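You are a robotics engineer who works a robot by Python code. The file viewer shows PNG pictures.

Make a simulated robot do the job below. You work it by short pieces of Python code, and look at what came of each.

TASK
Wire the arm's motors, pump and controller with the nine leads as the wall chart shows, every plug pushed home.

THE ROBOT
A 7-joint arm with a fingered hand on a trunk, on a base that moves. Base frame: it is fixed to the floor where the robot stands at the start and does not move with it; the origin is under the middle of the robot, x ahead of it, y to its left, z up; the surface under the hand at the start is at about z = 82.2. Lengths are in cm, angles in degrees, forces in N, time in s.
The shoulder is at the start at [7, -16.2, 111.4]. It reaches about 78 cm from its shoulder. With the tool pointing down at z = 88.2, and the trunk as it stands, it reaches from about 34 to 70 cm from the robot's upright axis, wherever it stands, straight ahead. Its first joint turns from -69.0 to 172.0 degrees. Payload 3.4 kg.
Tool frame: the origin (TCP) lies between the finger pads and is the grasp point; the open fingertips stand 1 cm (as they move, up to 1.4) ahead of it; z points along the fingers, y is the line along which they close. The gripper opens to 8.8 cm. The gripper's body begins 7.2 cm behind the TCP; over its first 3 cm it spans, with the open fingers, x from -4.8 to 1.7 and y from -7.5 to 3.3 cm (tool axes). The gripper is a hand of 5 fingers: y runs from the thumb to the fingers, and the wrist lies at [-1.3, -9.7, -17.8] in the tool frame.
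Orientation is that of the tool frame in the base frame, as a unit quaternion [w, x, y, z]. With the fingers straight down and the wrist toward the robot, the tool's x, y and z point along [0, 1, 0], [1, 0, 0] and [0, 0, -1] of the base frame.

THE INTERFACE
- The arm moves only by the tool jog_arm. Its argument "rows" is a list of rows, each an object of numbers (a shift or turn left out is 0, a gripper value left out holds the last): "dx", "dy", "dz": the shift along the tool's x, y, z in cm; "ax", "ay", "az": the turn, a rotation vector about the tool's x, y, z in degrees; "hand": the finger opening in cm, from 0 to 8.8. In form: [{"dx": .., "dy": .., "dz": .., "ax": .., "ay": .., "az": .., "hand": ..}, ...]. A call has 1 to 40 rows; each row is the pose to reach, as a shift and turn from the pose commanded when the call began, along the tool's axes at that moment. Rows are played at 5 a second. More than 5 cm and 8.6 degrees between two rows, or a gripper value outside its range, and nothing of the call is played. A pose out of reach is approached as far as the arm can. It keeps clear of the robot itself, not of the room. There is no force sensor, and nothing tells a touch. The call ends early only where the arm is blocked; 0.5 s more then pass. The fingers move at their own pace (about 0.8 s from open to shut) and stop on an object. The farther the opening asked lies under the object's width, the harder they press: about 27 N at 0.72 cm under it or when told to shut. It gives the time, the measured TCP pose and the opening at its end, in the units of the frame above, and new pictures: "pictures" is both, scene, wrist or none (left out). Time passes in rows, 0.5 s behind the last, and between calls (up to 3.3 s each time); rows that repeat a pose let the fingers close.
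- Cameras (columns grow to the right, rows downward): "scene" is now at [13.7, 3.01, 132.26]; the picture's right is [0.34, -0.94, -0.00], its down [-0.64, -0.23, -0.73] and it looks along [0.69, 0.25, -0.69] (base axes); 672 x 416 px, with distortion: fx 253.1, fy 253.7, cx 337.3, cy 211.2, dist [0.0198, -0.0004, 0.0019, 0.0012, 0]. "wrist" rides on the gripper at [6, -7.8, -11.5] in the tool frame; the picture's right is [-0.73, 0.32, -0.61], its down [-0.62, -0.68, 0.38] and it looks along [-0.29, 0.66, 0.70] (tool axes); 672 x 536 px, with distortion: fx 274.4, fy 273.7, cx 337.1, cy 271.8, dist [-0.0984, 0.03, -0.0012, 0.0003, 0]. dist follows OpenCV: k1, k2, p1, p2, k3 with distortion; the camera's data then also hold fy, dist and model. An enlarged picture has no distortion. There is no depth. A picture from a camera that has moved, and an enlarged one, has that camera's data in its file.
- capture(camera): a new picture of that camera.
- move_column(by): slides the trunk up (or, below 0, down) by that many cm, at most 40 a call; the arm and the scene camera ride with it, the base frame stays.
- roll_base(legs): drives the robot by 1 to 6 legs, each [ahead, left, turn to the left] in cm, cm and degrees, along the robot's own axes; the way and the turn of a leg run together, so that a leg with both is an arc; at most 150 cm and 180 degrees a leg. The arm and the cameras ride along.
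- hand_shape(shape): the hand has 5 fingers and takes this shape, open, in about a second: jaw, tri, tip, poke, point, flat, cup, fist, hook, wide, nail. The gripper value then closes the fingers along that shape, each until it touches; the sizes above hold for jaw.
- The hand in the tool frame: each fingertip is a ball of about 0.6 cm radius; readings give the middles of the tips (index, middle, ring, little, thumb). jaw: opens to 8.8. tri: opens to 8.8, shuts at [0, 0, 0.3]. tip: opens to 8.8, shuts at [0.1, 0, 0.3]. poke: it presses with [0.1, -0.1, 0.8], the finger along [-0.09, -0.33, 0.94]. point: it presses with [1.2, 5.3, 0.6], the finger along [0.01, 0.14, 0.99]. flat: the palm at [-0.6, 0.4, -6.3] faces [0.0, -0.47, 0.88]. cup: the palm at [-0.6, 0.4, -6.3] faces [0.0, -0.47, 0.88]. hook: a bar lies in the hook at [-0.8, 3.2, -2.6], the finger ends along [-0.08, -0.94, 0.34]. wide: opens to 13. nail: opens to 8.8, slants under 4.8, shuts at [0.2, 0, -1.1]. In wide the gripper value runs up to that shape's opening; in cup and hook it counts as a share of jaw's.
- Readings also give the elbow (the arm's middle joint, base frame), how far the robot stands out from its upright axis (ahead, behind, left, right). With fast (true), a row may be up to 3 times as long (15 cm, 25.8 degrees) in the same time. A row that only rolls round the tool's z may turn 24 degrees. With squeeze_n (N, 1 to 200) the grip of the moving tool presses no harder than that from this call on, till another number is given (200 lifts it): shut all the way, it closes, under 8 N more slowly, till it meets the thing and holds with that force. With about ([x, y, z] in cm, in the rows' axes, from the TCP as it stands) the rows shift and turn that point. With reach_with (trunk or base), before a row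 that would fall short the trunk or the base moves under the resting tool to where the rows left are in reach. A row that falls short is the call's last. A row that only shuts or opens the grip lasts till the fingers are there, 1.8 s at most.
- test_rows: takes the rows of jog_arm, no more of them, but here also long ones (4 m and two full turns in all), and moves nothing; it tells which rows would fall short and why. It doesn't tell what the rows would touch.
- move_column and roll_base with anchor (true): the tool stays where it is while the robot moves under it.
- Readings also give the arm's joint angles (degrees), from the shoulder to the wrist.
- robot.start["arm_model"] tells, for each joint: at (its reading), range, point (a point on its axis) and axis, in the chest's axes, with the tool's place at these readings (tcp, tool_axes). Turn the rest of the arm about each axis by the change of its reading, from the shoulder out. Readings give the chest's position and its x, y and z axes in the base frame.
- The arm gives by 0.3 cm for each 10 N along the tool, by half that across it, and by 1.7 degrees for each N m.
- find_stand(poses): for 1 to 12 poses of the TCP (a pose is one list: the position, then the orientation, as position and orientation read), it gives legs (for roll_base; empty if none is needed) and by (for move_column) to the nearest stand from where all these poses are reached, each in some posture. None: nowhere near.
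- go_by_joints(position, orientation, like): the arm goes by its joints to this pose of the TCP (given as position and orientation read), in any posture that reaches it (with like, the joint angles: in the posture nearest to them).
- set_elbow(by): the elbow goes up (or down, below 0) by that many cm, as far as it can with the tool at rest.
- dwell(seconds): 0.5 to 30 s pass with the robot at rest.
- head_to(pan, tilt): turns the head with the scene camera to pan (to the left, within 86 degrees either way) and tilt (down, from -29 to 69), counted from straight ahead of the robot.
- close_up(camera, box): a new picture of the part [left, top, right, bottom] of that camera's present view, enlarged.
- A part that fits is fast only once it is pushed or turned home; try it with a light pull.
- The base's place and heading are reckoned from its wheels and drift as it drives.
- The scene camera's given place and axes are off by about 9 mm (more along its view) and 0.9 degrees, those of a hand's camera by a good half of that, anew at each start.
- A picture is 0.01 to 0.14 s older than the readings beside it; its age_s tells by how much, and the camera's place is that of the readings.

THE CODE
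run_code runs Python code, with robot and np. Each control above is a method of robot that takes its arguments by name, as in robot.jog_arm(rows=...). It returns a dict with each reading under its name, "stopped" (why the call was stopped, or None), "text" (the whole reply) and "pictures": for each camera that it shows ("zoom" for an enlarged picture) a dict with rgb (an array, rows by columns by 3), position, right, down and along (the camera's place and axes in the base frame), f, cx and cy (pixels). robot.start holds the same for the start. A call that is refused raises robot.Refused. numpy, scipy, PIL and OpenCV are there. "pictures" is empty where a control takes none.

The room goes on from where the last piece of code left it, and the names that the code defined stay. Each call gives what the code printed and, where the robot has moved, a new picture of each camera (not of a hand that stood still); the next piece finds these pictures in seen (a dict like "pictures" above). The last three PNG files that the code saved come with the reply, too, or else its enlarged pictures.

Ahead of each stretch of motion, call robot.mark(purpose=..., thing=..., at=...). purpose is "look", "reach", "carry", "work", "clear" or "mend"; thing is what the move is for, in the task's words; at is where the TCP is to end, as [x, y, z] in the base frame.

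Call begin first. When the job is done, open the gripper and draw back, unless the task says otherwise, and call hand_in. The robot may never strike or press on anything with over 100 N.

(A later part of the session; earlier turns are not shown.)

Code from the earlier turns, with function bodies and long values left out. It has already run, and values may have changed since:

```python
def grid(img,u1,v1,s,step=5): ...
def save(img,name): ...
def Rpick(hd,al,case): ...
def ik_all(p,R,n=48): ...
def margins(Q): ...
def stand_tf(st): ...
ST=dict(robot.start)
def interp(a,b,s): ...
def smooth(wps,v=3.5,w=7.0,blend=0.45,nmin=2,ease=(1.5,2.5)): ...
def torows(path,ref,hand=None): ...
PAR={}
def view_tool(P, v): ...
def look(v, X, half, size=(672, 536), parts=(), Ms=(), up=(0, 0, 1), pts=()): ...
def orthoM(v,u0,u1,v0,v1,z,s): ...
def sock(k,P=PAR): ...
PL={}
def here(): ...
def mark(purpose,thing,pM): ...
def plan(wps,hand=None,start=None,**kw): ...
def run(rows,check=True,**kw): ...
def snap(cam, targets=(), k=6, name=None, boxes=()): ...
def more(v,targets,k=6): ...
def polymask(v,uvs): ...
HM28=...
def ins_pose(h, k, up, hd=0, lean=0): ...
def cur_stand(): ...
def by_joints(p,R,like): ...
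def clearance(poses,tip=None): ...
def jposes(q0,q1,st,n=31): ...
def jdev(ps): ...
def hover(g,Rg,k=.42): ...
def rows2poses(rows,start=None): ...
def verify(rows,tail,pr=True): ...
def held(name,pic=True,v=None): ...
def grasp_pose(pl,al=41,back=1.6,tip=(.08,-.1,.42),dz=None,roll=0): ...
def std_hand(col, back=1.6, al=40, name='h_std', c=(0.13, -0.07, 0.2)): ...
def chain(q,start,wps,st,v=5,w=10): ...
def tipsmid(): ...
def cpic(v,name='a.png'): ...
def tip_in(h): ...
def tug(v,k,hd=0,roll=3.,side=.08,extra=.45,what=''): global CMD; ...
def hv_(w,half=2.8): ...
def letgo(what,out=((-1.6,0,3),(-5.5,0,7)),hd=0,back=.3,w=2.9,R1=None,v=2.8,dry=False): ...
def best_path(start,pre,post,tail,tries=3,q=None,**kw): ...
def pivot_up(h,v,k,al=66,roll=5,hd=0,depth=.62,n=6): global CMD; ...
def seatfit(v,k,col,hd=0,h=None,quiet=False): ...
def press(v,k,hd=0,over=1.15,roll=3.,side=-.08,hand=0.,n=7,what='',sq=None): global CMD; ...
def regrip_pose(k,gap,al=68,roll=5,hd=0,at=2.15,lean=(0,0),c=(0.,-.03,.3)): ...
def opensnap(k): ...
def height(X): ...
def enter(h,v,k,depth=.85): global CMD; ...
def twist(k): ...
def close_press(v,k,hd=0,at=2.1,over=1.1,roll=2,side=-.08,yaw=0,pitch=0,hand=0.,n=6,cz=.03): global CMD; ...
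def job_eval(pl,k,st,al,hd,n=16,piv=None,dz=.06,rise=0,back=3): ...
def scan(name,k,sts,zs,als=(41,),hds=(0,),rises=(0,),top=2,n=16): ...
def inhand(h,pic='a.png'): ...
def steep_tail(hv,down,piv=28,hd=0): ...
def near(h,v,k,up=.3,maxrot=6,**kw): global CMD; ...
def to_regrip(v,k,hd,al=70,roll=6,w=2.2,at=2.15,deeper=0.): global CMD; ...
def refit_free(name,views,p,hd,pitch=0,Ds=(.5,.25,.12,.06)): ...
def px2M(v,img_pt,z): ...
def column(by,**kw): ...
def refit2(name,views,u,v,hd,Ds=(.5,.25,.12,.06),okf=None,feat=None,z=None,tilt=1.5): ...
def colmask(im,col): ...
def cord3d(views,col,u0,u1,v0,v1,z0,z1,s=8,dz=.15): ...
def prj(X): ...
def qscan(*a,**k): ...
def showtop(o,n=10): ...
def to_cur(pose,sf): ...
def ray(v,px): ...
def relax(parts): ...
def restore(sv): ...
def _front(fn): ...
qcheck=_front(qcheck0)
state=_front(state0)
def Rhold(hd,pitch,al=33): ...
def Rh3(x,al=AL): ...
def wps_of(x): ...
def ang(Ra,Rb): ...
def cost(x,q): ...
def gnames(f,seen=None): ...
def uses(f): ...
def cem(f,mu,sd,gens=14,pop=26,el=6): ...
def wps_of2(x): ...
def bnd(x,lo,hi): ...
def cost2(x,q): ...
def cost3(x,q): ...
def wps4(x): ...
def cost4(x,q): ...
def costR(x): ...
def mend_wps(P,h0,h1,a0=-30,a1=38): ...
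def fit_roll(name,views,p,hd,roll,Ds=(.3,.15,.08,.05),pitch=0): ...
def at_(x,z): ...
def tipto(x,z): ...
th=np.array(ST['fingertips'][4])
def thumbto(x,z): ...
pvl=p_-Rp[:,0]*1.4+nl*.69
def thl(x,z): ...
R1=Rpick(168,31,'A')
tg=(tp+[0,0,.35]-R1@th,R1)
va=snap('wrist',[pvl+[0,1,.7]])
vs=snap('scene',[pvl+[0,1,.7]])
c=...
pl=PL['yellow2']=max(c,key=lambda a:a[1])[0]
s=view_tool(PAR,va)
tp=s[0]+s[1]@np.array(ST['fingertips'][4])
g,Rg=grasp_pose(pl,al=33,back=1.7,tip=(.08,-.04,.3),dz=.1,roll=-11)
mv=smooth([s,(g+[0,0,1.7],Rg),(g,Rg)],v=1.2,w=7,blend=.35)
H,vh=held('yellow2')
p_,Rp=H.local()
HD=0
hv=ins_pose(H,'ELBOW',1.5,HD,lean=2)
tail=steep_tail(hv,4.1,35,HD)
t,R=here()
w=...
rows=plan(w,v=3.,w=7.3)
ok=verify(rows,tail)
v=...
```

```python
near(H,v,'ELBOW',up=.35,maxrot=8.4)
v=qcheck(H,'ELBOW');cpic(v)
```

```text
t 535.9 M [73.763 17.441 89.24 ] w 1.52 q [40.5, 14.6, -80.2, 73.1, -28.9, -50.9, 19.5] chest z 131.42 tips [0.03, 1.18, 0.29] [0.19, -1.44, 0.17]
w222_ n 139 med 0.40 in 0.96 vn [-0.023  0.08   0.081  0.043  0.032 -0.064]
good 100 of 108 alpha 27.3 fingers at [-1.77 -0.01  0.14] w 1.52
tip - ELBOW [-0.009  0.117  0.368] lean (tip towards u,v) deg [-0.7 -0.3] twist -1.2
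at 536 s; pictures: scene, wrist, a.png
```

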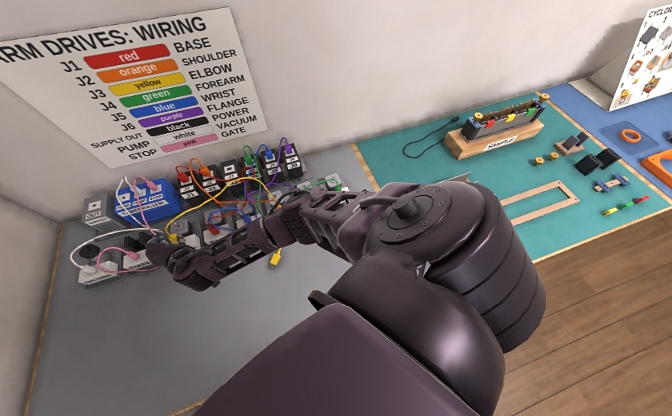

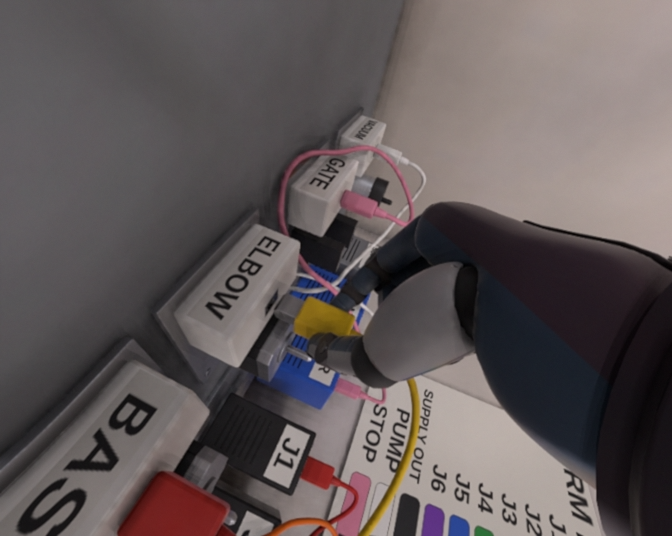

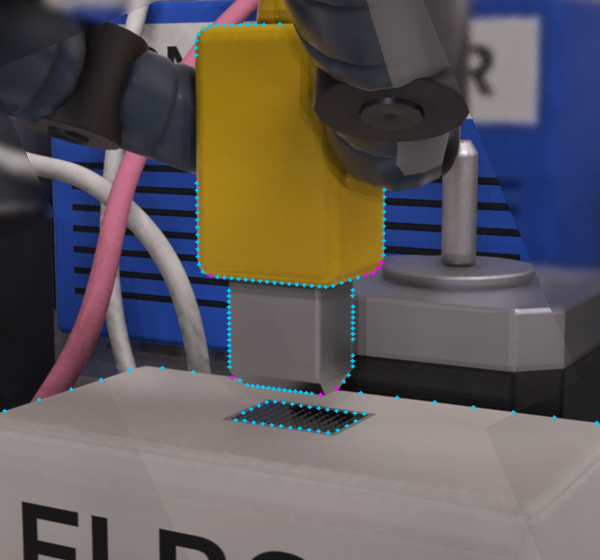

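```python
enter(H,v,'ELBOW',.95)
v=state(H,'ELBOW',HD)
```

```text
t 537.8 M [73.662 17.42  88.09 ] w 1.41 q [39.7, 13.4, -80.1, 69.9, -31.1, -49.2, 21.5] chest z 131.43 tips [0.03, 1.18, 0.29] [0.19, -1.27, 0.25]
w223_ n 112 med 0.33 in 0.96 vn [-0.005  0.092  0.018 -0.069 -0.048 -0.106]
ELBOW: gap 0.628 off [-0.023  0.051] lean [-0.7 -3.1] points 58
fingers at [-1.67 -0.08  0.11] defl [-0.05  0.11  0.24] w 1.41 [0.03, 1.18, 0.29] [0.19, -1.27, 0.25]
at 538 s; pictures: scene, wrist, a.png
```

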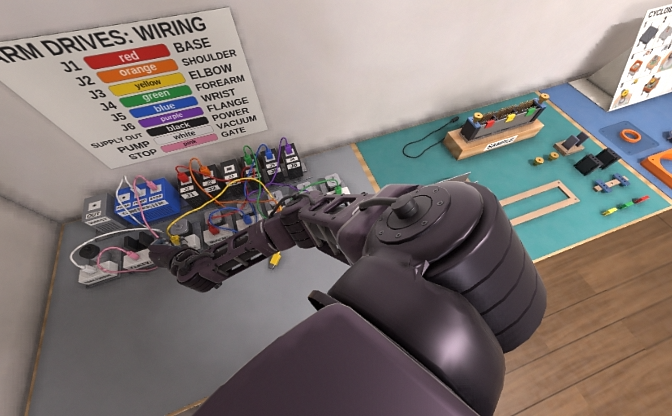

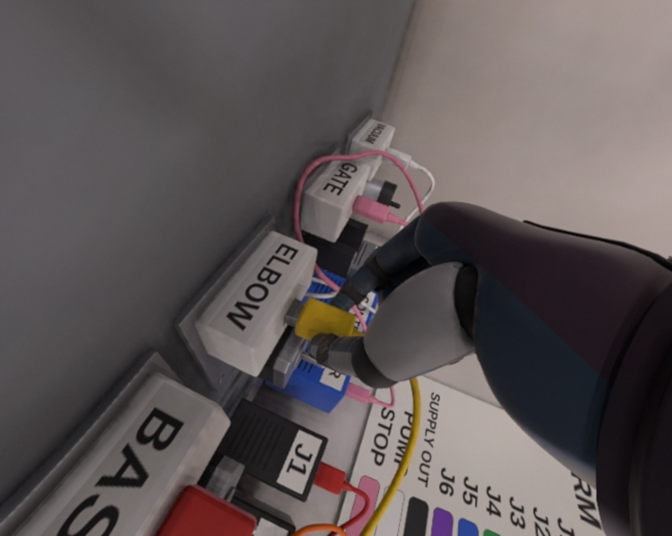

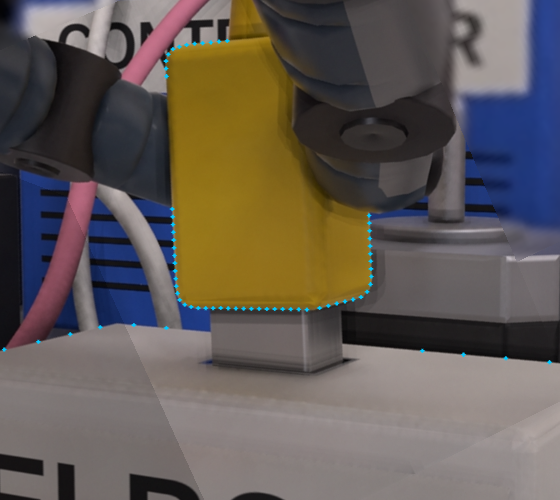

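```python
to_regrip(v,'ELBOW',HD,w=2.8,deeper=.22)
v=state(H,'ELBOW',HD,v=opensnap('ELBOW'))
```

```text
t 541.4 M [73.822 17.36  88.54 ] w 2.76 q [55.0, 22.9, -85.9, 70.5, 37.7, -26.9, 3.7] chest z 131.47 tips [0.02, 2.0, 0.42] [-0.02, -2.06, 0.22]
w224_ n 135 med 0.27 in 0.96 vn [ 0.027  0.055 -0.019  0.002 -0.004 -0.067]
ELBOW: gap 0.598 off [ 0.11  -0.048] lean [-4.5  3.5] points 63
fingers at [-2.03 -0.32  0.26] defl [0.04 0.06 0.01] w 2.76 [0.02, 2.0, 0.42] [-0.02, -2.06, 0.22]
at 541 s; pictures: scene, wrist, a.png
```

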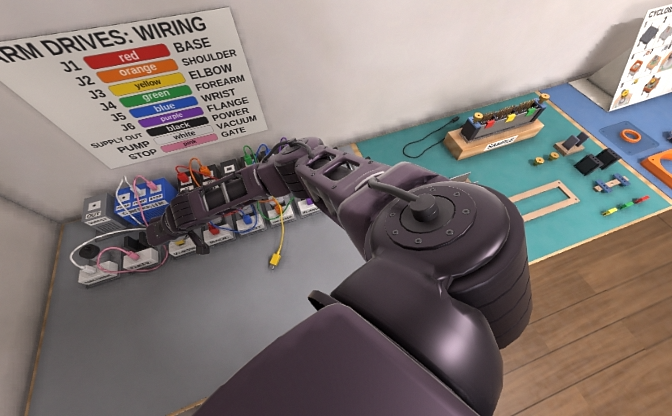

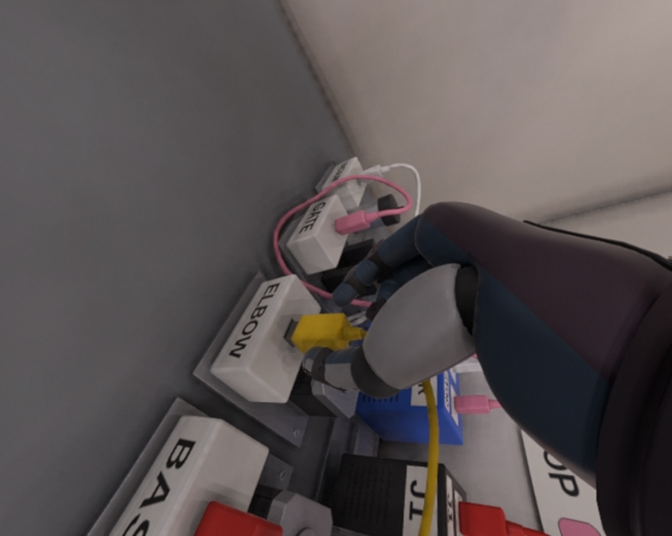

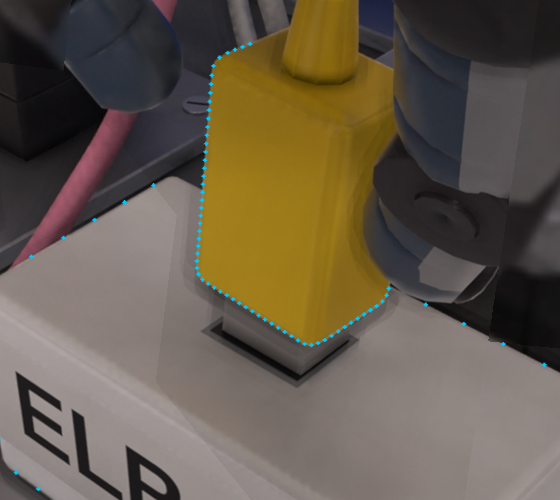

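```python
close_press(v,'ELBOW',HD,over=1.2,side=-.1,cz=0)
v=state(H,'ELBOW',HD)
```

```text
t 544.2 M [73.633 17.324 87.84 ] w 0.82 q [52.5, 22.7, -84.4, 68.4, 35.7, -22.8, 4.0] chest z 131.24 tips [0.06, 1.25, 0.4] [-0.35, -1.15, 0.18]
w225_ n 132 med 0.39 in 0.95 vn [ 0.1   -0.051 -0.072 -0.027 -0.019 -0.014]
ELBOW: gap -0.038 off [0.04  0.041] lean [-0.7  0.1] points 46
fingers at [-1.91 -0.08  0.06] defl [-0.16  0.12  0.89] w 0.82 [0.06, 1.25, 0.4] [-0.35, -1.15, 0.18]
at 544 s; pictures: scene, wrist, a.png
```

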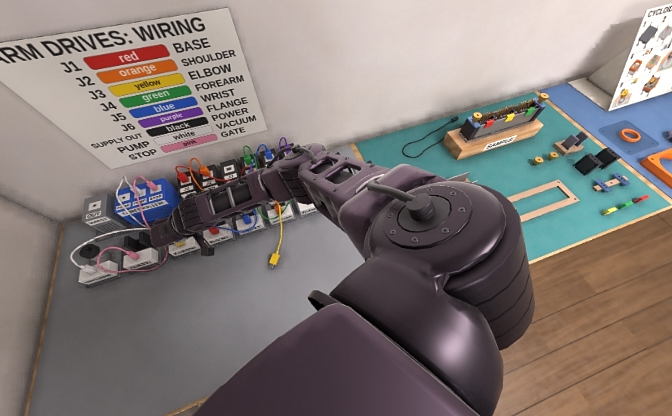

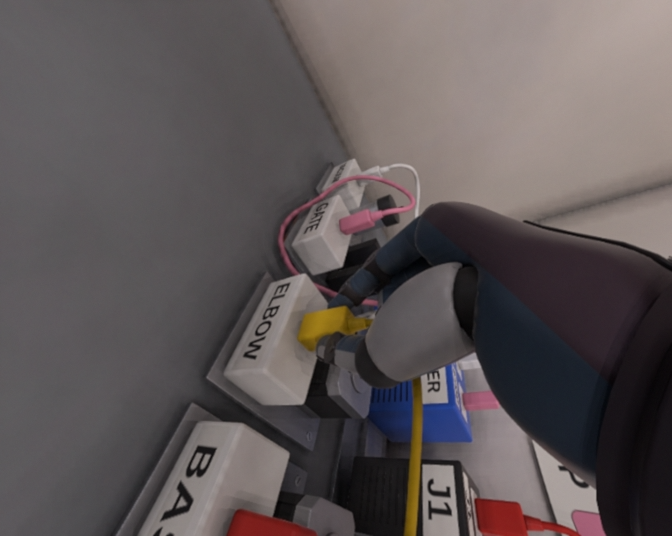

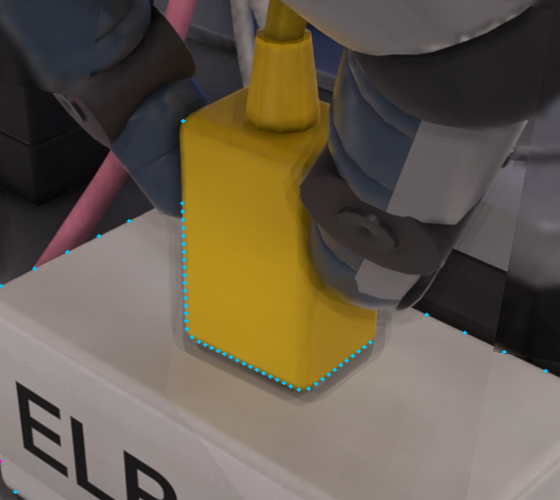

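```python
tug(v,'ELBOW',HD,roll=2,side=.1,extra=.38,what='yellow')
v=state(H,'ELBOW',HD)
vs=snap('scene',[np.array([60,-2,83.]),np.array([70,-7,85.])],k=5);save(grid(orthoM(vs,50,80,-18,12,82.9,20),80,12,20),'b.png')
```

```text
t 545.4 M [73.835 17.231 87.95 ] w 0.81 q [55.4, 22.7, -87.8, 69.3, 37.6, -24.9, 5.2] chest z 131.41 tips [0.04, 1.13, 0.4] [-0.08, -1.23, 0.21]
w226_ n 134 med 0.28 in 0.96 vn [ 0.019  0.105 -0.013  0.126 -0.016 -0.013]
ELBOW: gap -0.013 off [0.04  0.036] lean [-1.3  0.1] points 51
fingers at [-2.04 -0.03  0.08] defl [-0.04  0.06 -0.33] w 0.81 [0.04, 1.13, 0.4] [-0.08, -1.23, 0.21]
at 545 s; pictures: scene, wrist, a.png, b.png
```

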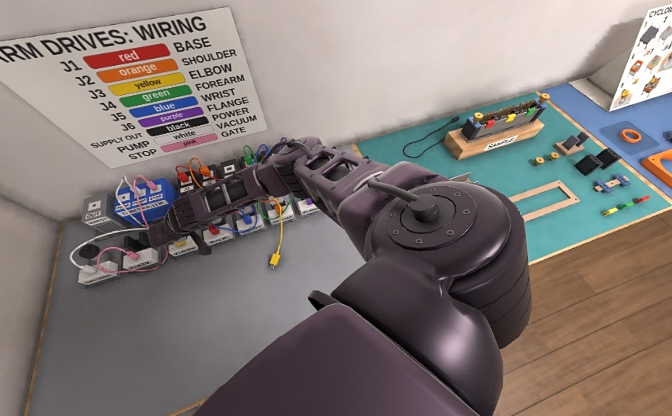

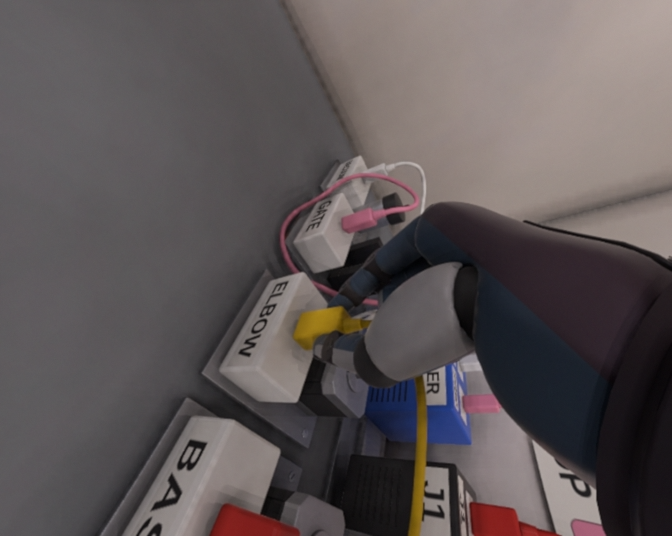

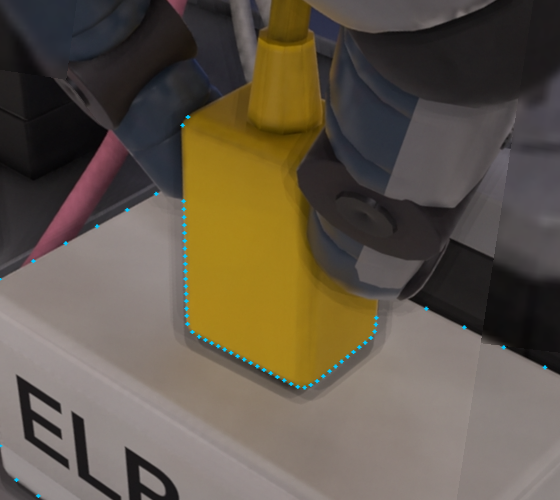

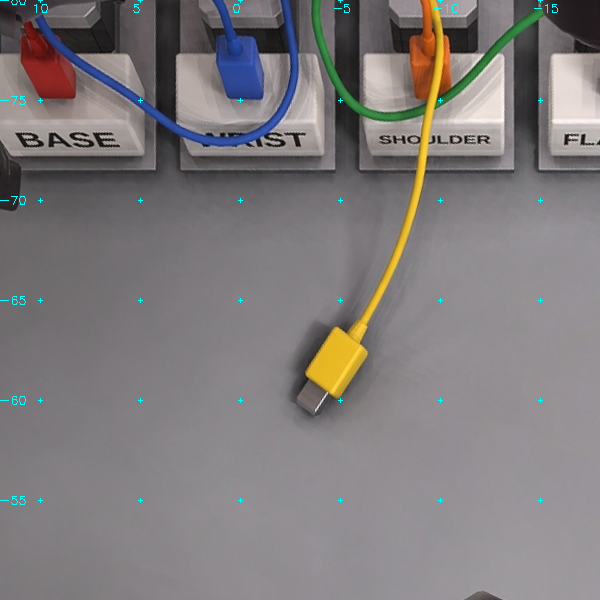

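```python
c=[fit_roll('yellow1',[vs],[60.8,-4.1,z_],152,r_,Ds=(.5,.25,.12,.06)) for r_,z_ in ((0,82.92),(90,83.12),(20,83.2),(-20,83.2))]
pl=PL['yellow1']=max(c,key=lambda a:a[1])[0]
save(look(vs,pl.local()[0]+[1,-.5,0],3.5,(600,480),parts=[pl.body,pl.tip]),'a.png')
o=qscan('yellow1','J3',[cur_stand()[:3]],(129,131.4,134),als=(30,35,40),hds=(0,));showtop(o,9)
```

```text
yellow1 [60.67 -4.02 82.87] heading 142.7 pitch -12.4 roll -2.6 n 85 med 0.07 in 85
yellow1 [60.56 -4.07 83.14] heading 143.2 pitch -11.7 roll 105.8 n 105 med 0.10 in 105
yellow1 [60.57 -4.05 83.15] heading 142.5 pitch -13.0 roll 36.6 n 88 med 0.05 in 88
yellow1 [60.57 -4.05 83.14] heading 143.1 pitch -11.6 roll -33.3 n 102 med 0.11 in 102
30 [ 23. -12.  31.] 129 40 0 0 [ 11.  54. -50.  93. 107. -27. -20.] [ 47.  47. -63.  84.  26. -28. -20.]
28 [ 23. -12.  31.] 134 40 0 0 [  1.  39. -29.  81.  97. -41. -29.] [ 35.  39. -47.  76.  29. -25. -37.]
26 [ 23. -12.  31.] 129 35 0 0 [ 10.  55. -49.  98.  90. -26.  -7.] [ 41.  46. -57.  86.  16. -28. -19.]
23 [ 23. -12.  31.] 131.4 35 0 0 [ 11.  52. -52.  92.  97. -24. -15.] [ 40.  44. -59.  82.  12. -24. -14.]
22 [ 23. -12.  31.] 131.4 40 0 0 [ -1.  41. -26.  88.  92. -42. -22.] [ 35.  40. -45.  81.  30. -30. -39.]
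21 [ 23. -12.  31.] 131.4 30 0 0 [ -3.  40. -24.  96.  72. -41.  -9.] [ 29.  38. -40.  82.  11. -24. -32.]
19 [ 23. -12.  31.] 134 35 0 0 [ -0.  39. -28.  85.  87. -39. -22.] [ 31.  37. -44.  77.  19. -23. -34.]
18 [ 23. -12.  31.] 129 30 0 0 [  9.  55. -48. 101.  74. -26.   6.] [ 37.  44. -53.  86.   6. -27. -15.]
17 [ 23. -12.  31.] 134 30 0 0 [ -7.  25.  -7.  90.  66. -54. -23.] [ 24.  31. -30.  77.  18. -22. -49.]
at 545 s; pictures: a.png
```

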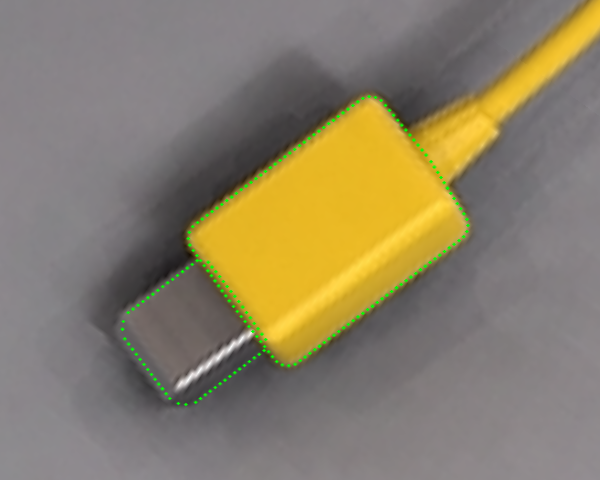

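```python
PL['yellow1']=c[0][0];pl=PL['yellow1']
letgo('yellow plug in ELBOW',out=((-.8,0,3),(-2.5,0,6),(-7,-2,7.5)),hd=0,w=2.9)
st=cur_stand();Rs,o=stand_tf(st)
Rg=Rpick(143,29,'A');p_,Rp=pl.local();g=p_-Rp[:,0]*1.7-Rg@np.array([.08,-.06,.3]);p=hover(g,Rg,.33)
Hn=std_hand('yellow',1.7,40,'h_nom');hv=ins_pose(Hn,'J3',1.6,0,lean=1);hi=(hv[0]+[.6,0,4],hv[1]);tl=steep_tail(hv,4.1,30,0)[:6]
Q,E=ik_all(Rs.T@(p-o),Rs.T@Rg,48);out=[]
for q_ in Q[margins(Q)>15]:
    Qs,m,ix,ps=chain(q_,(p,Rg),[(g,Rg),(g+[0,0,5],Rg),(hi[0]+[-7,0,1.5],hi[1]),hi,hv]+tl,st,5,10);jp=jposes(np.array(ST['joint angles']),q_,st)
    out.append((m.min(),q_.round(),Qs[ix[4]].round(),Qs[-1].round(),clearance(jp).min().round(1),np.round(jdev(jp),1)))
for o_x in sorted(out,key=lambda a:-a[0])[:10]: print(round(o_x[0]),*o_x[1:])
```

```text
margin 34.0 [ 54.  31. -82. 101.  26. -47.  18.] every row is in reach
t 548.1 M [66.817 15.143 95.57 ] w 3.11 q [53.4, 31.5, -81.2, 101.2, 25.9, -47.5, 17.6] chest z 131.51 tips [-0.04, 2.06, 0.32] [-0.02, -2.1, 0.26]
33 [  2.  59. -41. 109.  68. -27.  11.] [ 41.  43. -55.  79.  29. -26. -29.] [ 55.  38. -68.  50. 108. -34. -79.] 3.5 [ 3.  25.2  0.2]
30 [ -4.  54. -31. 109.  69. -33.   6.] [ 38.  41. -50.  79.  31. -28. -34.] [ 52.  37. -60.  50. 101. -37. -78.] 3.6 [ 3.1 25.2  0.2]
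26 [ 10.  63. -53. 109.  67. -21.  17.] [ 45.  45. -63.  79.  25. -25. -21.] [ 59.  39. -80.  50. 119. -30. -83.] 3.5 [ 2.8 25.1  0.2]
26 [ -9.  49. -23. 109.  68. -39.   2.] [ 36.  40. -45.  79.  32. -29. -39.] [ 49.  35. -53.  50.  95. -40. -77.] 3.6 [ 3.2 25.3  0.1]
22 [-11.  44. -16. 109.  67. -46.  -1.] [ 34.  38. -41.  79.  33. -31. -44.] [ 47.  34. -47.  50.  90. -42. -77.] 3.7 [ 3.2 25.4  0. ]
20 [  49.   66. -104.  109.   13.   -6.   83.] [  77.   45. -118.   79.  -14.  -21.   52.] [  76.   36. -123.   50.   -0.   22.   66.] 0.6 [ 2.7 25.1  0. ]
18 [-13.  39. -10. 109.  66. -52.  -5.] [ 32.  36. -37.  79.  34. -32. -48.] [ 46.  33. -42.  50.  86. -44. -77.] 3.8 [ 3.2 25.5  0. ]
15 [-14.  33.  -4. 109.  64. -57.  -8.] [ 30.  34. -32.  79.  35. -34. -52.] [ 44.  31. -36.  50.  82. -47. -78.] 3.8 [ 3.2 25.6  0. ]
12 [-14.  27.   1. 109.  62. -63. -11.] [ 28.  32. -28.  80.  35. -35. -57.] [ 43.  29. -31.  50.  77. -49. -78.] 3.8 [ 3.2 25.8  0. ]
-8 [ 35.  67. -86. 109.  49. -10.  43.] [ 58.  47. -85.  79.  12. -21.   7.] [  85.   28. -154.   50.   52.   28.   37.] 2.6 [ 2.4 24.9  0.2]
at 548 s; pictures: scene, wrist
```

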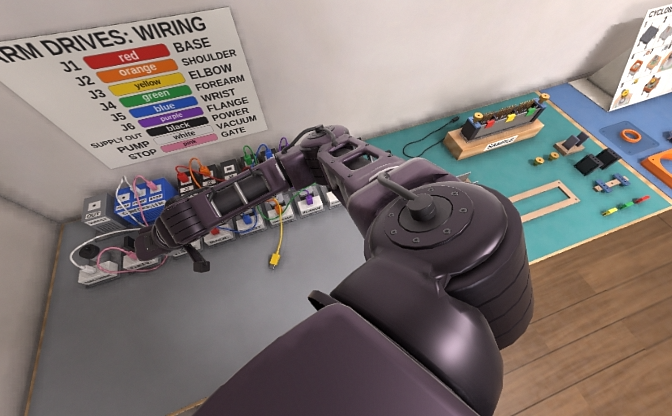

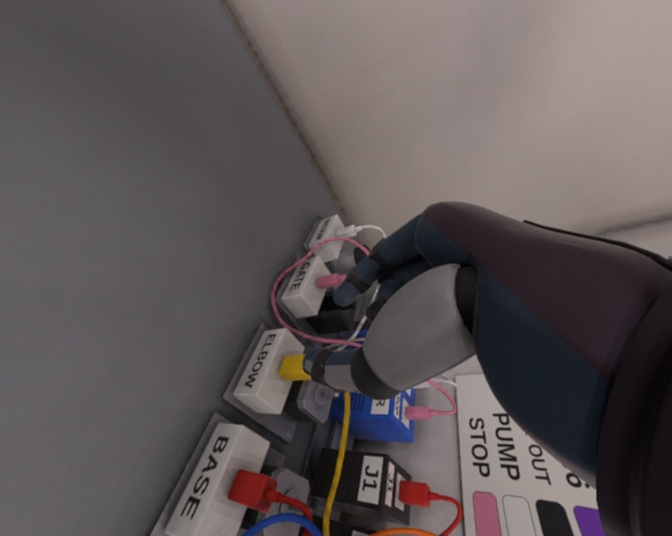

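```python
Q,E=ik_all(Rs.T@(p-o),Rs.T@Rg,144);i=np.abs(Q-[2,59,-41,109,68,-27,11]).sum(1).argmin()
mark('reach','yellow lead plug for J3',p);by_joints(p,Rg,Q[i]);CMD=(p,Rg)
va=snap('wrist',[p_]);va['mask']=polymask(HM28) if 0 else []
vs=snap('scene',[p_,np.array([78,-6,90.]),np.array([82,6,90.]),sock('J3')])
c=[fit_roll('yellow1',[va],[60.67,-4.02,z_],143,r_,Ds=(.5,.25,.12,.06),pitch=12) for r_,z_ in ((0,82.9),(90,83.12),(20,83.1),(-20,83.1))]
pl=PL['yellow1']=max(c,key=lambda a:a[1])[0]
save(look(va,pl.local()[0]+[1,-.5,0],3.5,(600,480),parts=[pl.body,pl.tip]),'a.png')
save(look(vs,np.array([80,2,90.]),18,(900,700)),'b.png')
```

```text
t 550.9 M [60.678 -7.147 88.29 ] w 3.11 q [1.9, 59.0, -41.2, 109.2, 68.5, -27.2, 11.3] chest z 131.67 tips [-0.04, 2.06, 0.32] [-0.02, -2.1, 0.26]
yellow1 [60.6  -4.   82.87] heading 143.9 pitch -12.4 roll -0.2 n 94 med 0.13 in 94
yellow1 [60.54 -4.07 83.02] heading 148.2 pitch -4.9 roll 109.9 n 90 med 0.63 in 64
yellow1 [60.6  -4.   82.87] heading 143.9 pitch -12.4 roll -0.1 n 94 med 0.12 in 94
yellow1 [60.6  -4.   82.87] heading 143.8 pitch -12.4 roll -0.4 n 94 med 0.13 in 94
at 551 s; pictures: scene, wrist, a.png, b.png
```

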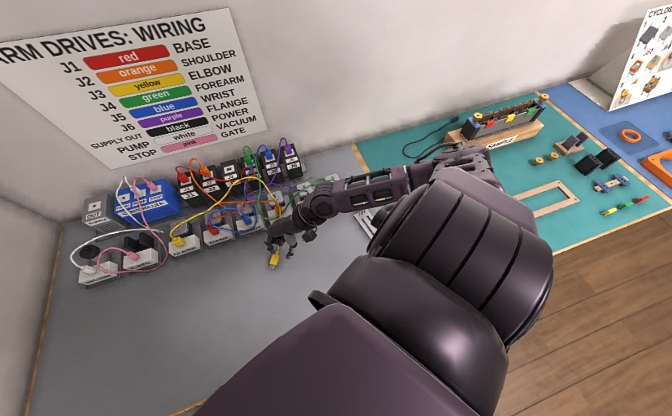

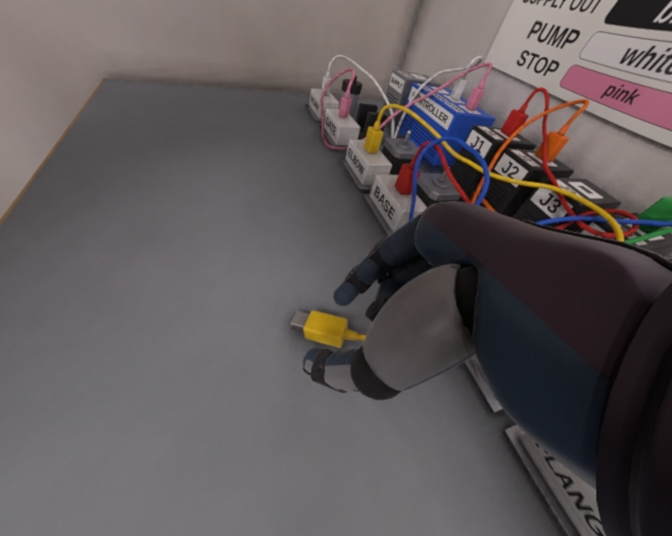

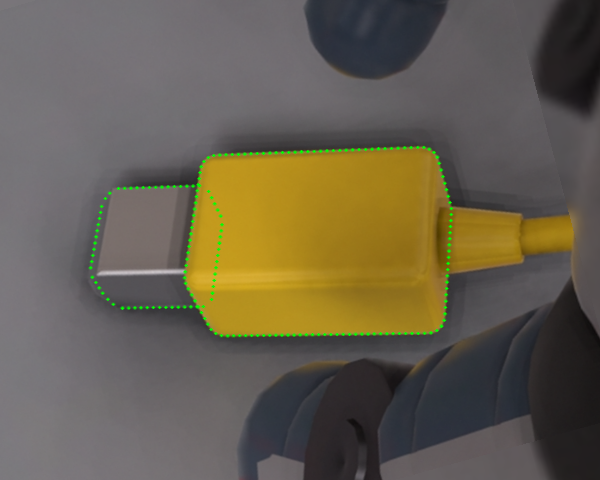

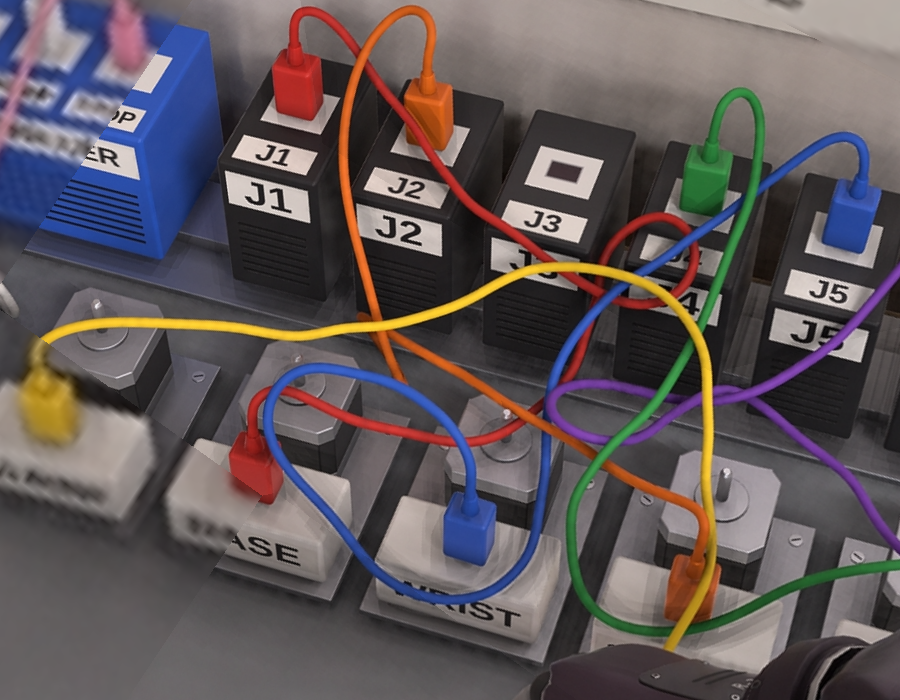

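```python
p_,Rp=pl.local();Rg=Rpick(pl.heading(),28,'A');g=p_-Rp[:,0]*1.72-Rg@np.array([.08,-.06,.3])+[0,0,.03];s=view_tool(PAR,va)
rows=plan([(g+[0,0,2.1],Rg),(g,Rg)],start=s,v=1.4,blend=.5);rows.append(dict(rows[-1]));rows.append(dict(rows[-1],hand=.7))
mark('reach','yellow lead plug for J3',g);run(rows,squeeze_n=18);CMD=(g,Rg)
H,vh=held('yellow1');p_,Rp=H.local();print('fingers',Rp.T@(tipsmid()-p_))
HD=0
hv=ins_pose(H,'J3',1.6,HD,lean=1);hi=(hv[0]+[.2,0,2.],hv[1]);tail=[hv]+steep_tail(hv,4.1,30,HD)
t,R=here();print(hv[0])
b=best_path((t,R),[(t+[-.5,1,4],R)],[(hi[0]+[-6,3,5],hi[1]),hi],tail,tip=tip_in(H),nins=3,tries=2)
rows=plan(b[4],v=3.2,w=7);ok=verify(rows,tail);print(len(rows));print(clearance(rows2poses(rows),tip_in(H)).round(1))
```

```text
t 553.7 M [62.219 -5.15  83.42 ] w 1.39 q [7.3, 50.3, -45.5, 96.4, 72.0, -27.4, 1.3] chest z 131.67 tips [0.0, 1.2, 0.2] [-0.01, -1.23, 0.26]
in hand: pinch [ 0.051 -0.087  0.338] tip [ 2.324 -0.147  2.056] axis [ 0.798 -0.021  0.603] alpha 37.1 wide [-0.023 -1.    -0.005] sd [0.012 0.016 0.025 0.972 0.557 0.724]
w230_ n 54 med 0.12 in 1.00 vn [0. 0. 0. 0. 0. 0.]
fingers [-1.711 -0.07   0.052]
[89.612  0.386 95.929]
14.7 25 2.2 [ 39.  43. -52.  83.  23. -27. -26.] [[62.0, -4.0, 87.0], [67.0, -1.0, 95.0], [79.0, 3.0, 101.0], [84.0, 3.0, 103.0], [90.0, 0.0, 98.0]]
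17.1 19 2.1 [ 40.  44. -54.  83.  22. -27. -24.] [[62.0, -4.0, 87.0], [71.0, -2.0, 100.0], [80.0, 0.0, 105.0], [84.0, 3.0, 103.0], [90.0, 0.0, 98.0]]
   [  7.  51. -45.  98.  70. -28.   4.]
   [ 10.  53. -42. 110.  54. -36.  11.]
   [ 16.  53. -43. 115.  44. -40.   4.]
   [ 25.  52. -44. 110.  42. -37.  -7.]
   [ 33.  47. -46. 104.  31. -39. -14.]
   [ 37.  43. -49.  96.  18. -40. -21.]
   [ 39.  43. -52.  83.  23. -27. -26.]
   [ 58.  41. -77.  56. 109. -27. -75.]
end [ 39.  43. -52.  83.  23. -27. -26.] margin 29.0 max step 4.0
every row is in reach
19
[-0.1  2.7  4.1  2.4  4.2  6.   7.9  9.3  4.   5.3  6.5  7.6  8.1  8.5  8.9  2.2  0.4 -0.8 -1.2]
at 554 s; pictures: scene, wrist, a.png
```

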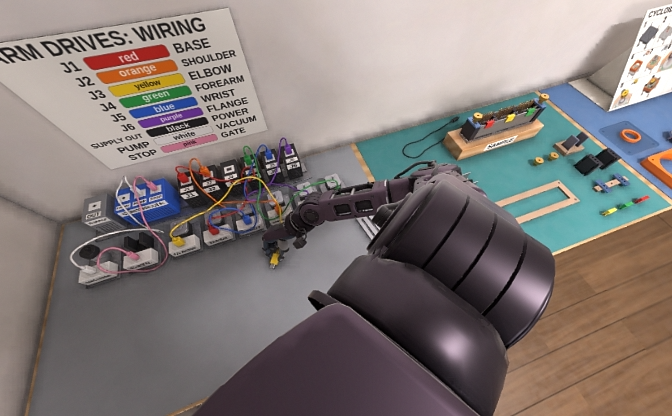

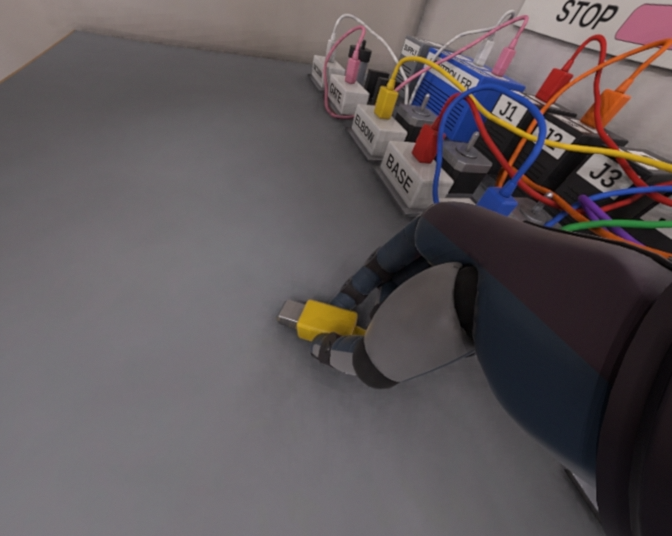

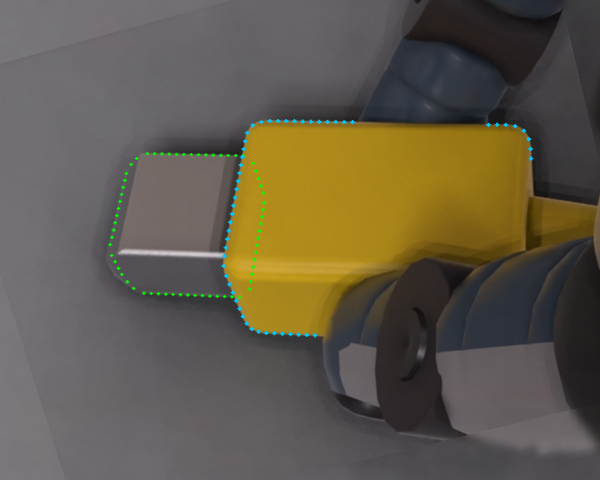

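```python
mark('carry','yellow lead to J3',hi[0]);run(rows);CMD=hi
v=qcheck(H,'J3');cpic(v)
```

```text
t 558.8 M [89.71   0.484 98.21 ] w 1.25 q [38.8, 43.8, -51.6, 83.9, 23.6, -28.4, -26.2] chest z 131.53 tips [0.0, 1.2, 0.2] [-0.01, -1.23, 0.26]
w231_ n 187 med 0.29 in 0.97 vn [-0.028  0.03  -0.009  0.054 -0.039 -0.051]
good 82 of 83 alpha 37.2 fingers at [-1.73 -0.02  0.11] w 1.25
tip - J3 [0.216 0.113 3.825] lean (tip towards u,v) deg [-1.  -1.4] twist -1.6
at 559 s; pictures: scene, wrist, a.png
```

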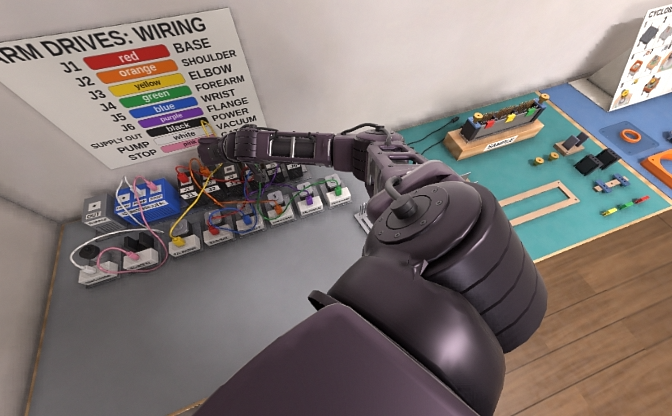

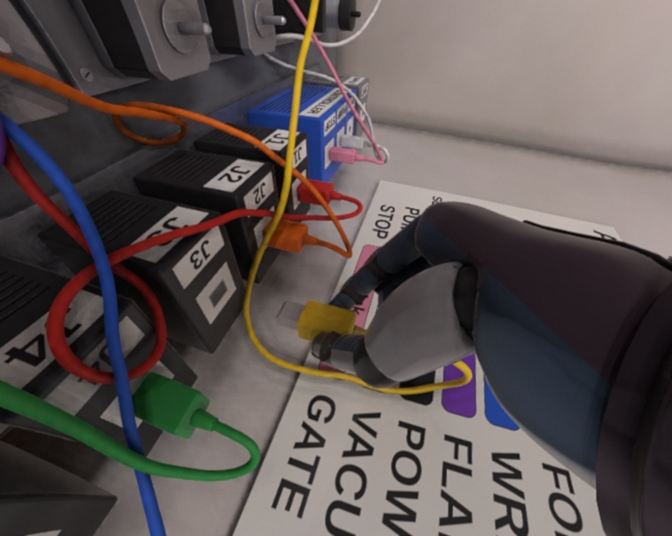

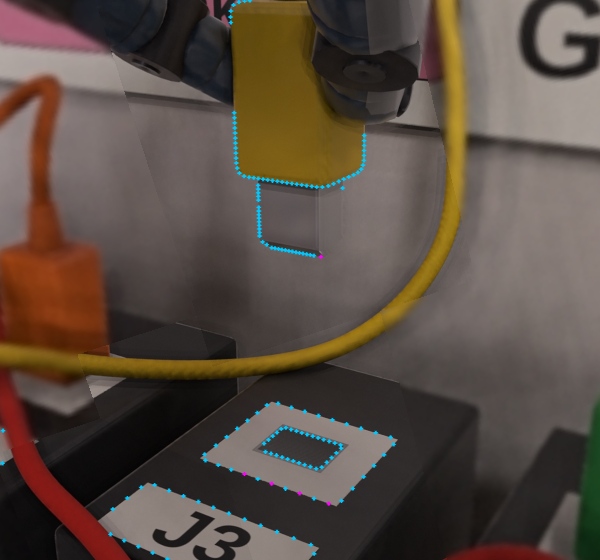

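```python
more(v,[np.array([89,0,94.]),np.array([87,4,94.]),np.array([92,0,97.])],k=3)
vs=snap('scene',[sock('J3')+[0,1,2],sock('J3')+[-4,4,2]])
save(look(vs,sock('J3')+[-1,1,2.5],7,(700,600),pts=[sock('J3')+[0,0,z] for z in (0,2,4)]),'b.png')
P=cord3d([v,vs],'yellow',80,95,-5,10,91.3,100,s=10,dz=.12)
for y in np.arange(-4,10,1.):
    m=abs(P[:,1]-y)<.25
    if m.any(): print(y,P[m].mean(0).round(1),P[m].std(0).round(2),m.sum())
```

```text
0.0 [94.7 -0.  99.6] [0.21 0.1  0.23] 119
2.0 [91.9  2.  91.6] [0.4  0.11 0.21] 154
3.0 [91.   3.  91.6] [0.46 0.11 0.24] 180
4.0 [90.   4.  91.8] [0.56 0.11 0.32] 228
5.0 [88.3  5.  92.4] [0.87 0.11 0.54] 310
6.0 [85.7  6.  93.2] [0.69 0.11 0.28] 290
7.0 [83.8  7.  93.3] [0.48 0.11 0.19] 216
8.0 [82.5  8.  93.1] [0.5  0.11 0.18] 182
9.0 [81.1  9.  93. ] [0.52 0.11 0.2 ] 231
at 559 s; pictures: b.png
```

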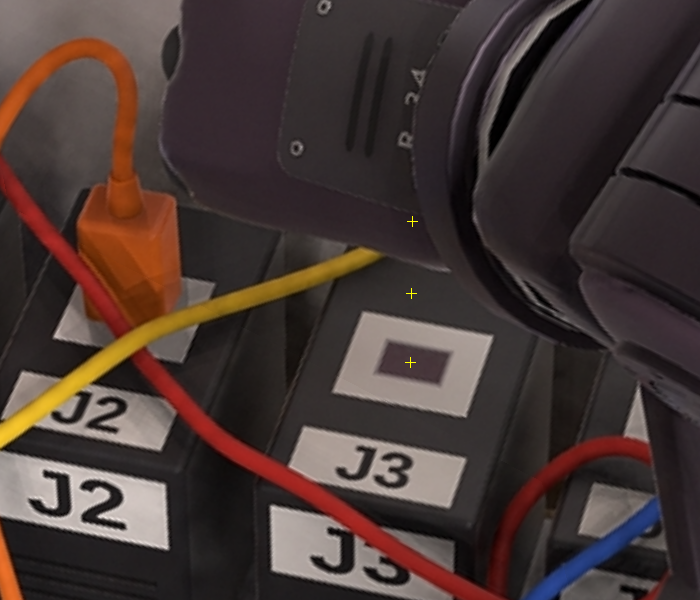

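```python
near(H,v,'J3',up=.38,maxrot=3)
v=qcheck(H,'J3');cpic(v)
```

```text
t 560.0 M [89.47   0.213 94.57 ] w 1.25 q [34.7, 41.7, -50.6, 78.4, 19.8, -19.9, -26.2] chest z 131.53 tips [0.0, 1.2, 0.2] [-0.01, -1.23, 0.26]
w233_ n 171 med 0.46 in 0.96 vn [-0.033  0.026  0.01   0.021  0.003 -0.084]
good 74 of 81 alpha 36.4 fingers at [-1.74 -0.01  0.12] w 1.25
tip - J3 [-0.014 -0.186  0.313] lean (tip towards u,v) deg [-0.7 -0.7] twist -1.8
at 560 s; pictures: scene, wrist, a.png
```

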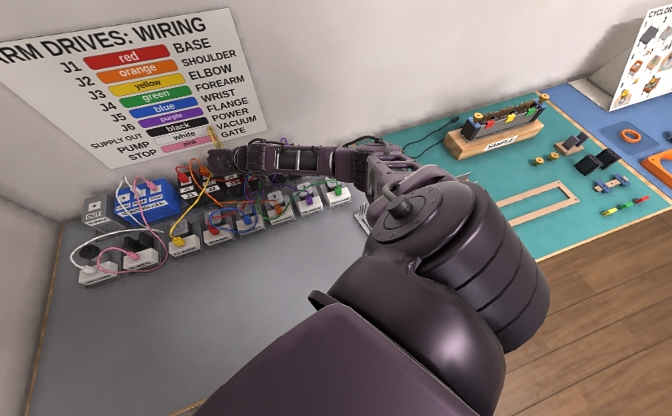

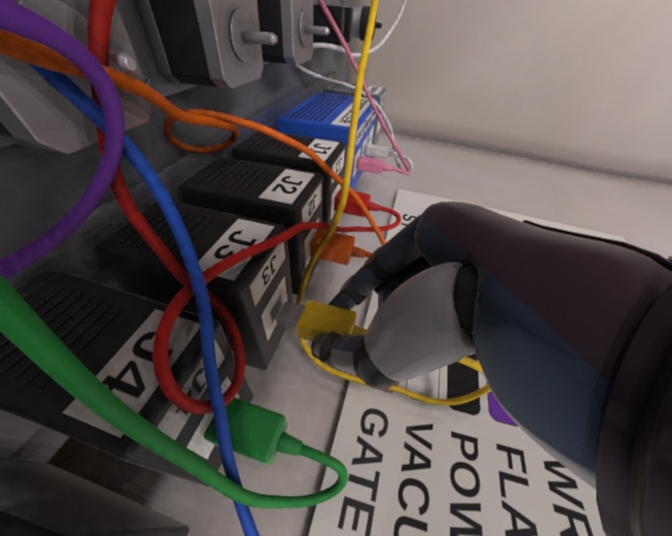

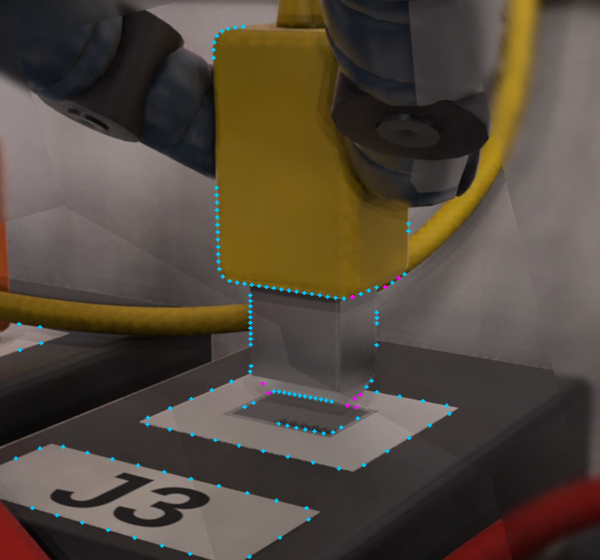

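```python
v['tip']=v['tip']*[1,.75,1]
enter(H,v,'J3',.95)
v=state(H,'J3',HD)
```

```text
t 561.7 M [89.346  0.355 93.6  ] w 1.24 q [34.2, 40.2, -50.3, 76.1, 18.8, -18.3, -26.4] chest z 131.5 tips [0.0, 1.2, 0.2] [-0.15, -1.23, 0.17]
w234_ n 179 med 0.36 in 0.98 vn [ 0.04   0.034  0.06   0.011  0.043 -0.028]
J3: gap 0.631 off [-0.014  0.04 ] lean [ 0.9 -2.1] points 50
fingers at [-1.74  0.01  0.14] defl [-0.1   0.08  0.24] w 1.24 [0.0, 1.2, 0.2] [-0.15, -1.23, 0.17]
at 562 s; pictures: scene, wrist, a.png
```

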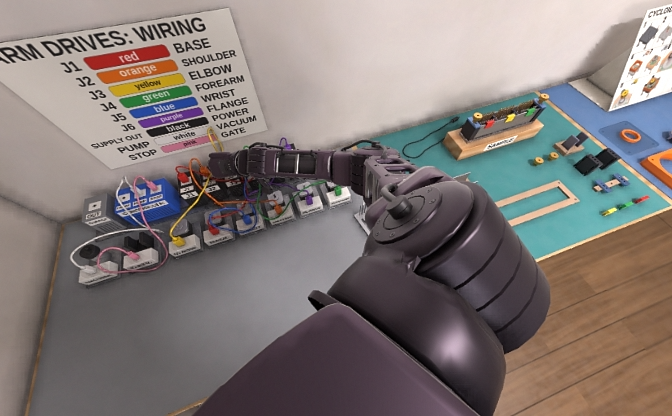

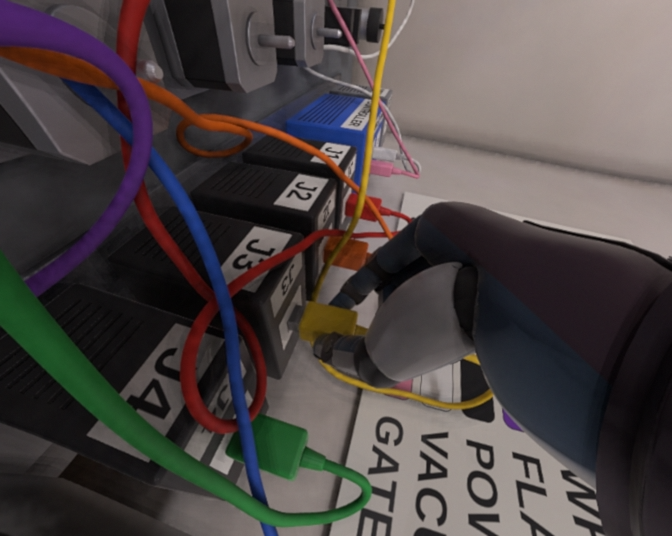

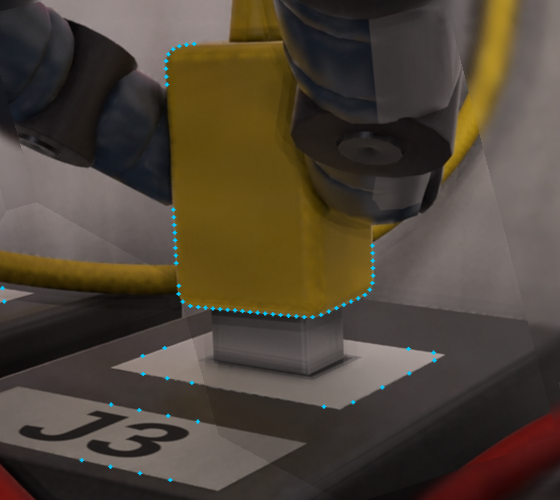

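```python
to_regrip(v,'J3',HD,w=2.7,deeper=.25)
v=state(H,'J3',HD,v=opensnap('J3'))
```

```text
t 564.9 M [89.529  0.268 94.25 ] w 2.71 q [60.4, 41.7, -79.0, 56.6, 109.6, -29.9, -73.0] chest z 131.5 tips [0.04, 2.03, 0.39] [0.05, -1.99, 0.15]
w235_ n 202 med 0.34 in 0.92 vn [ 0.05   0.113 -0.059  0.003 -0.082 -0.141]
J3: gap 0.731 off [0.169 0.031] lean [-10.3  -1.7] points 57
fingers at [-1.85 -0.15  0.63] defl [ 0.01  0.13 -0.01] w 2.71 [0.04, 2.03, 0.39] [0.05, -1.99, 0.15]
at 566 s; pictures: scene, wrist, a.png
```

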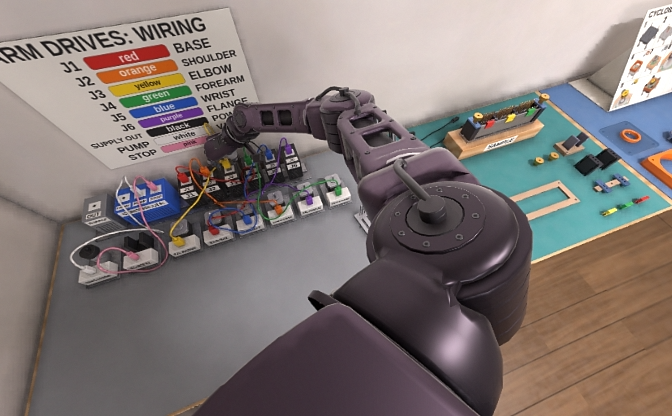

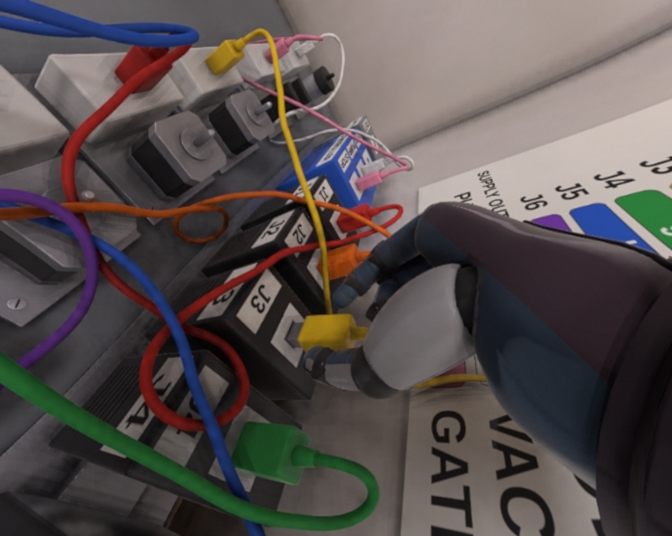

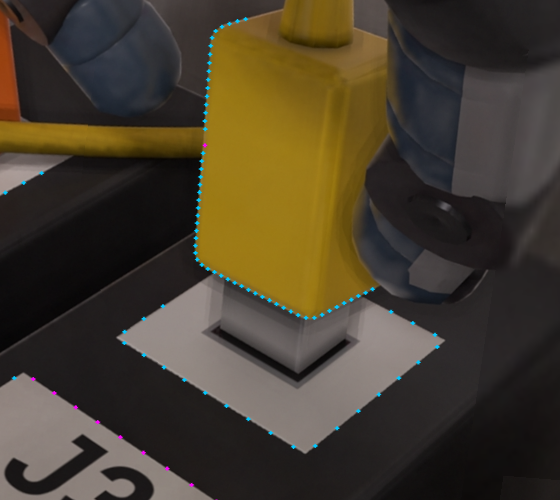

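```python
close_press(v,'J3',HD,at=2.05,over=1.2,side=-.1,cz=.08,n=7)
v=state(H,'J3',HD)
```

```text
t 569.6 M [89.383  0.03  93.14 ] w 1.15 q [56.4, 40.7, -73.8, 53.7, 113.1, -29.9, -80.0] chest z 131.53 tips [0.01, 1.21, 0.38] [-0.1, -1.08, 0.08]
w236_ n 193 med 0.39 in 0.94 vn [ 0.032  0.04   0.022  0.076 -0.039 -0.072]
J3: gap 0.034 off [ 0.081 -0.004] lean [-4.5  2.2] points 43
fingers at [-1.7  -0.04  0.43] defl [-0.17  0.03  0.85] w 1.15 [0.01, 1.21, 0.38] [-0.1, -1.08, 0.08]
at 570 s; pictures: scene, wrist, a.png
```

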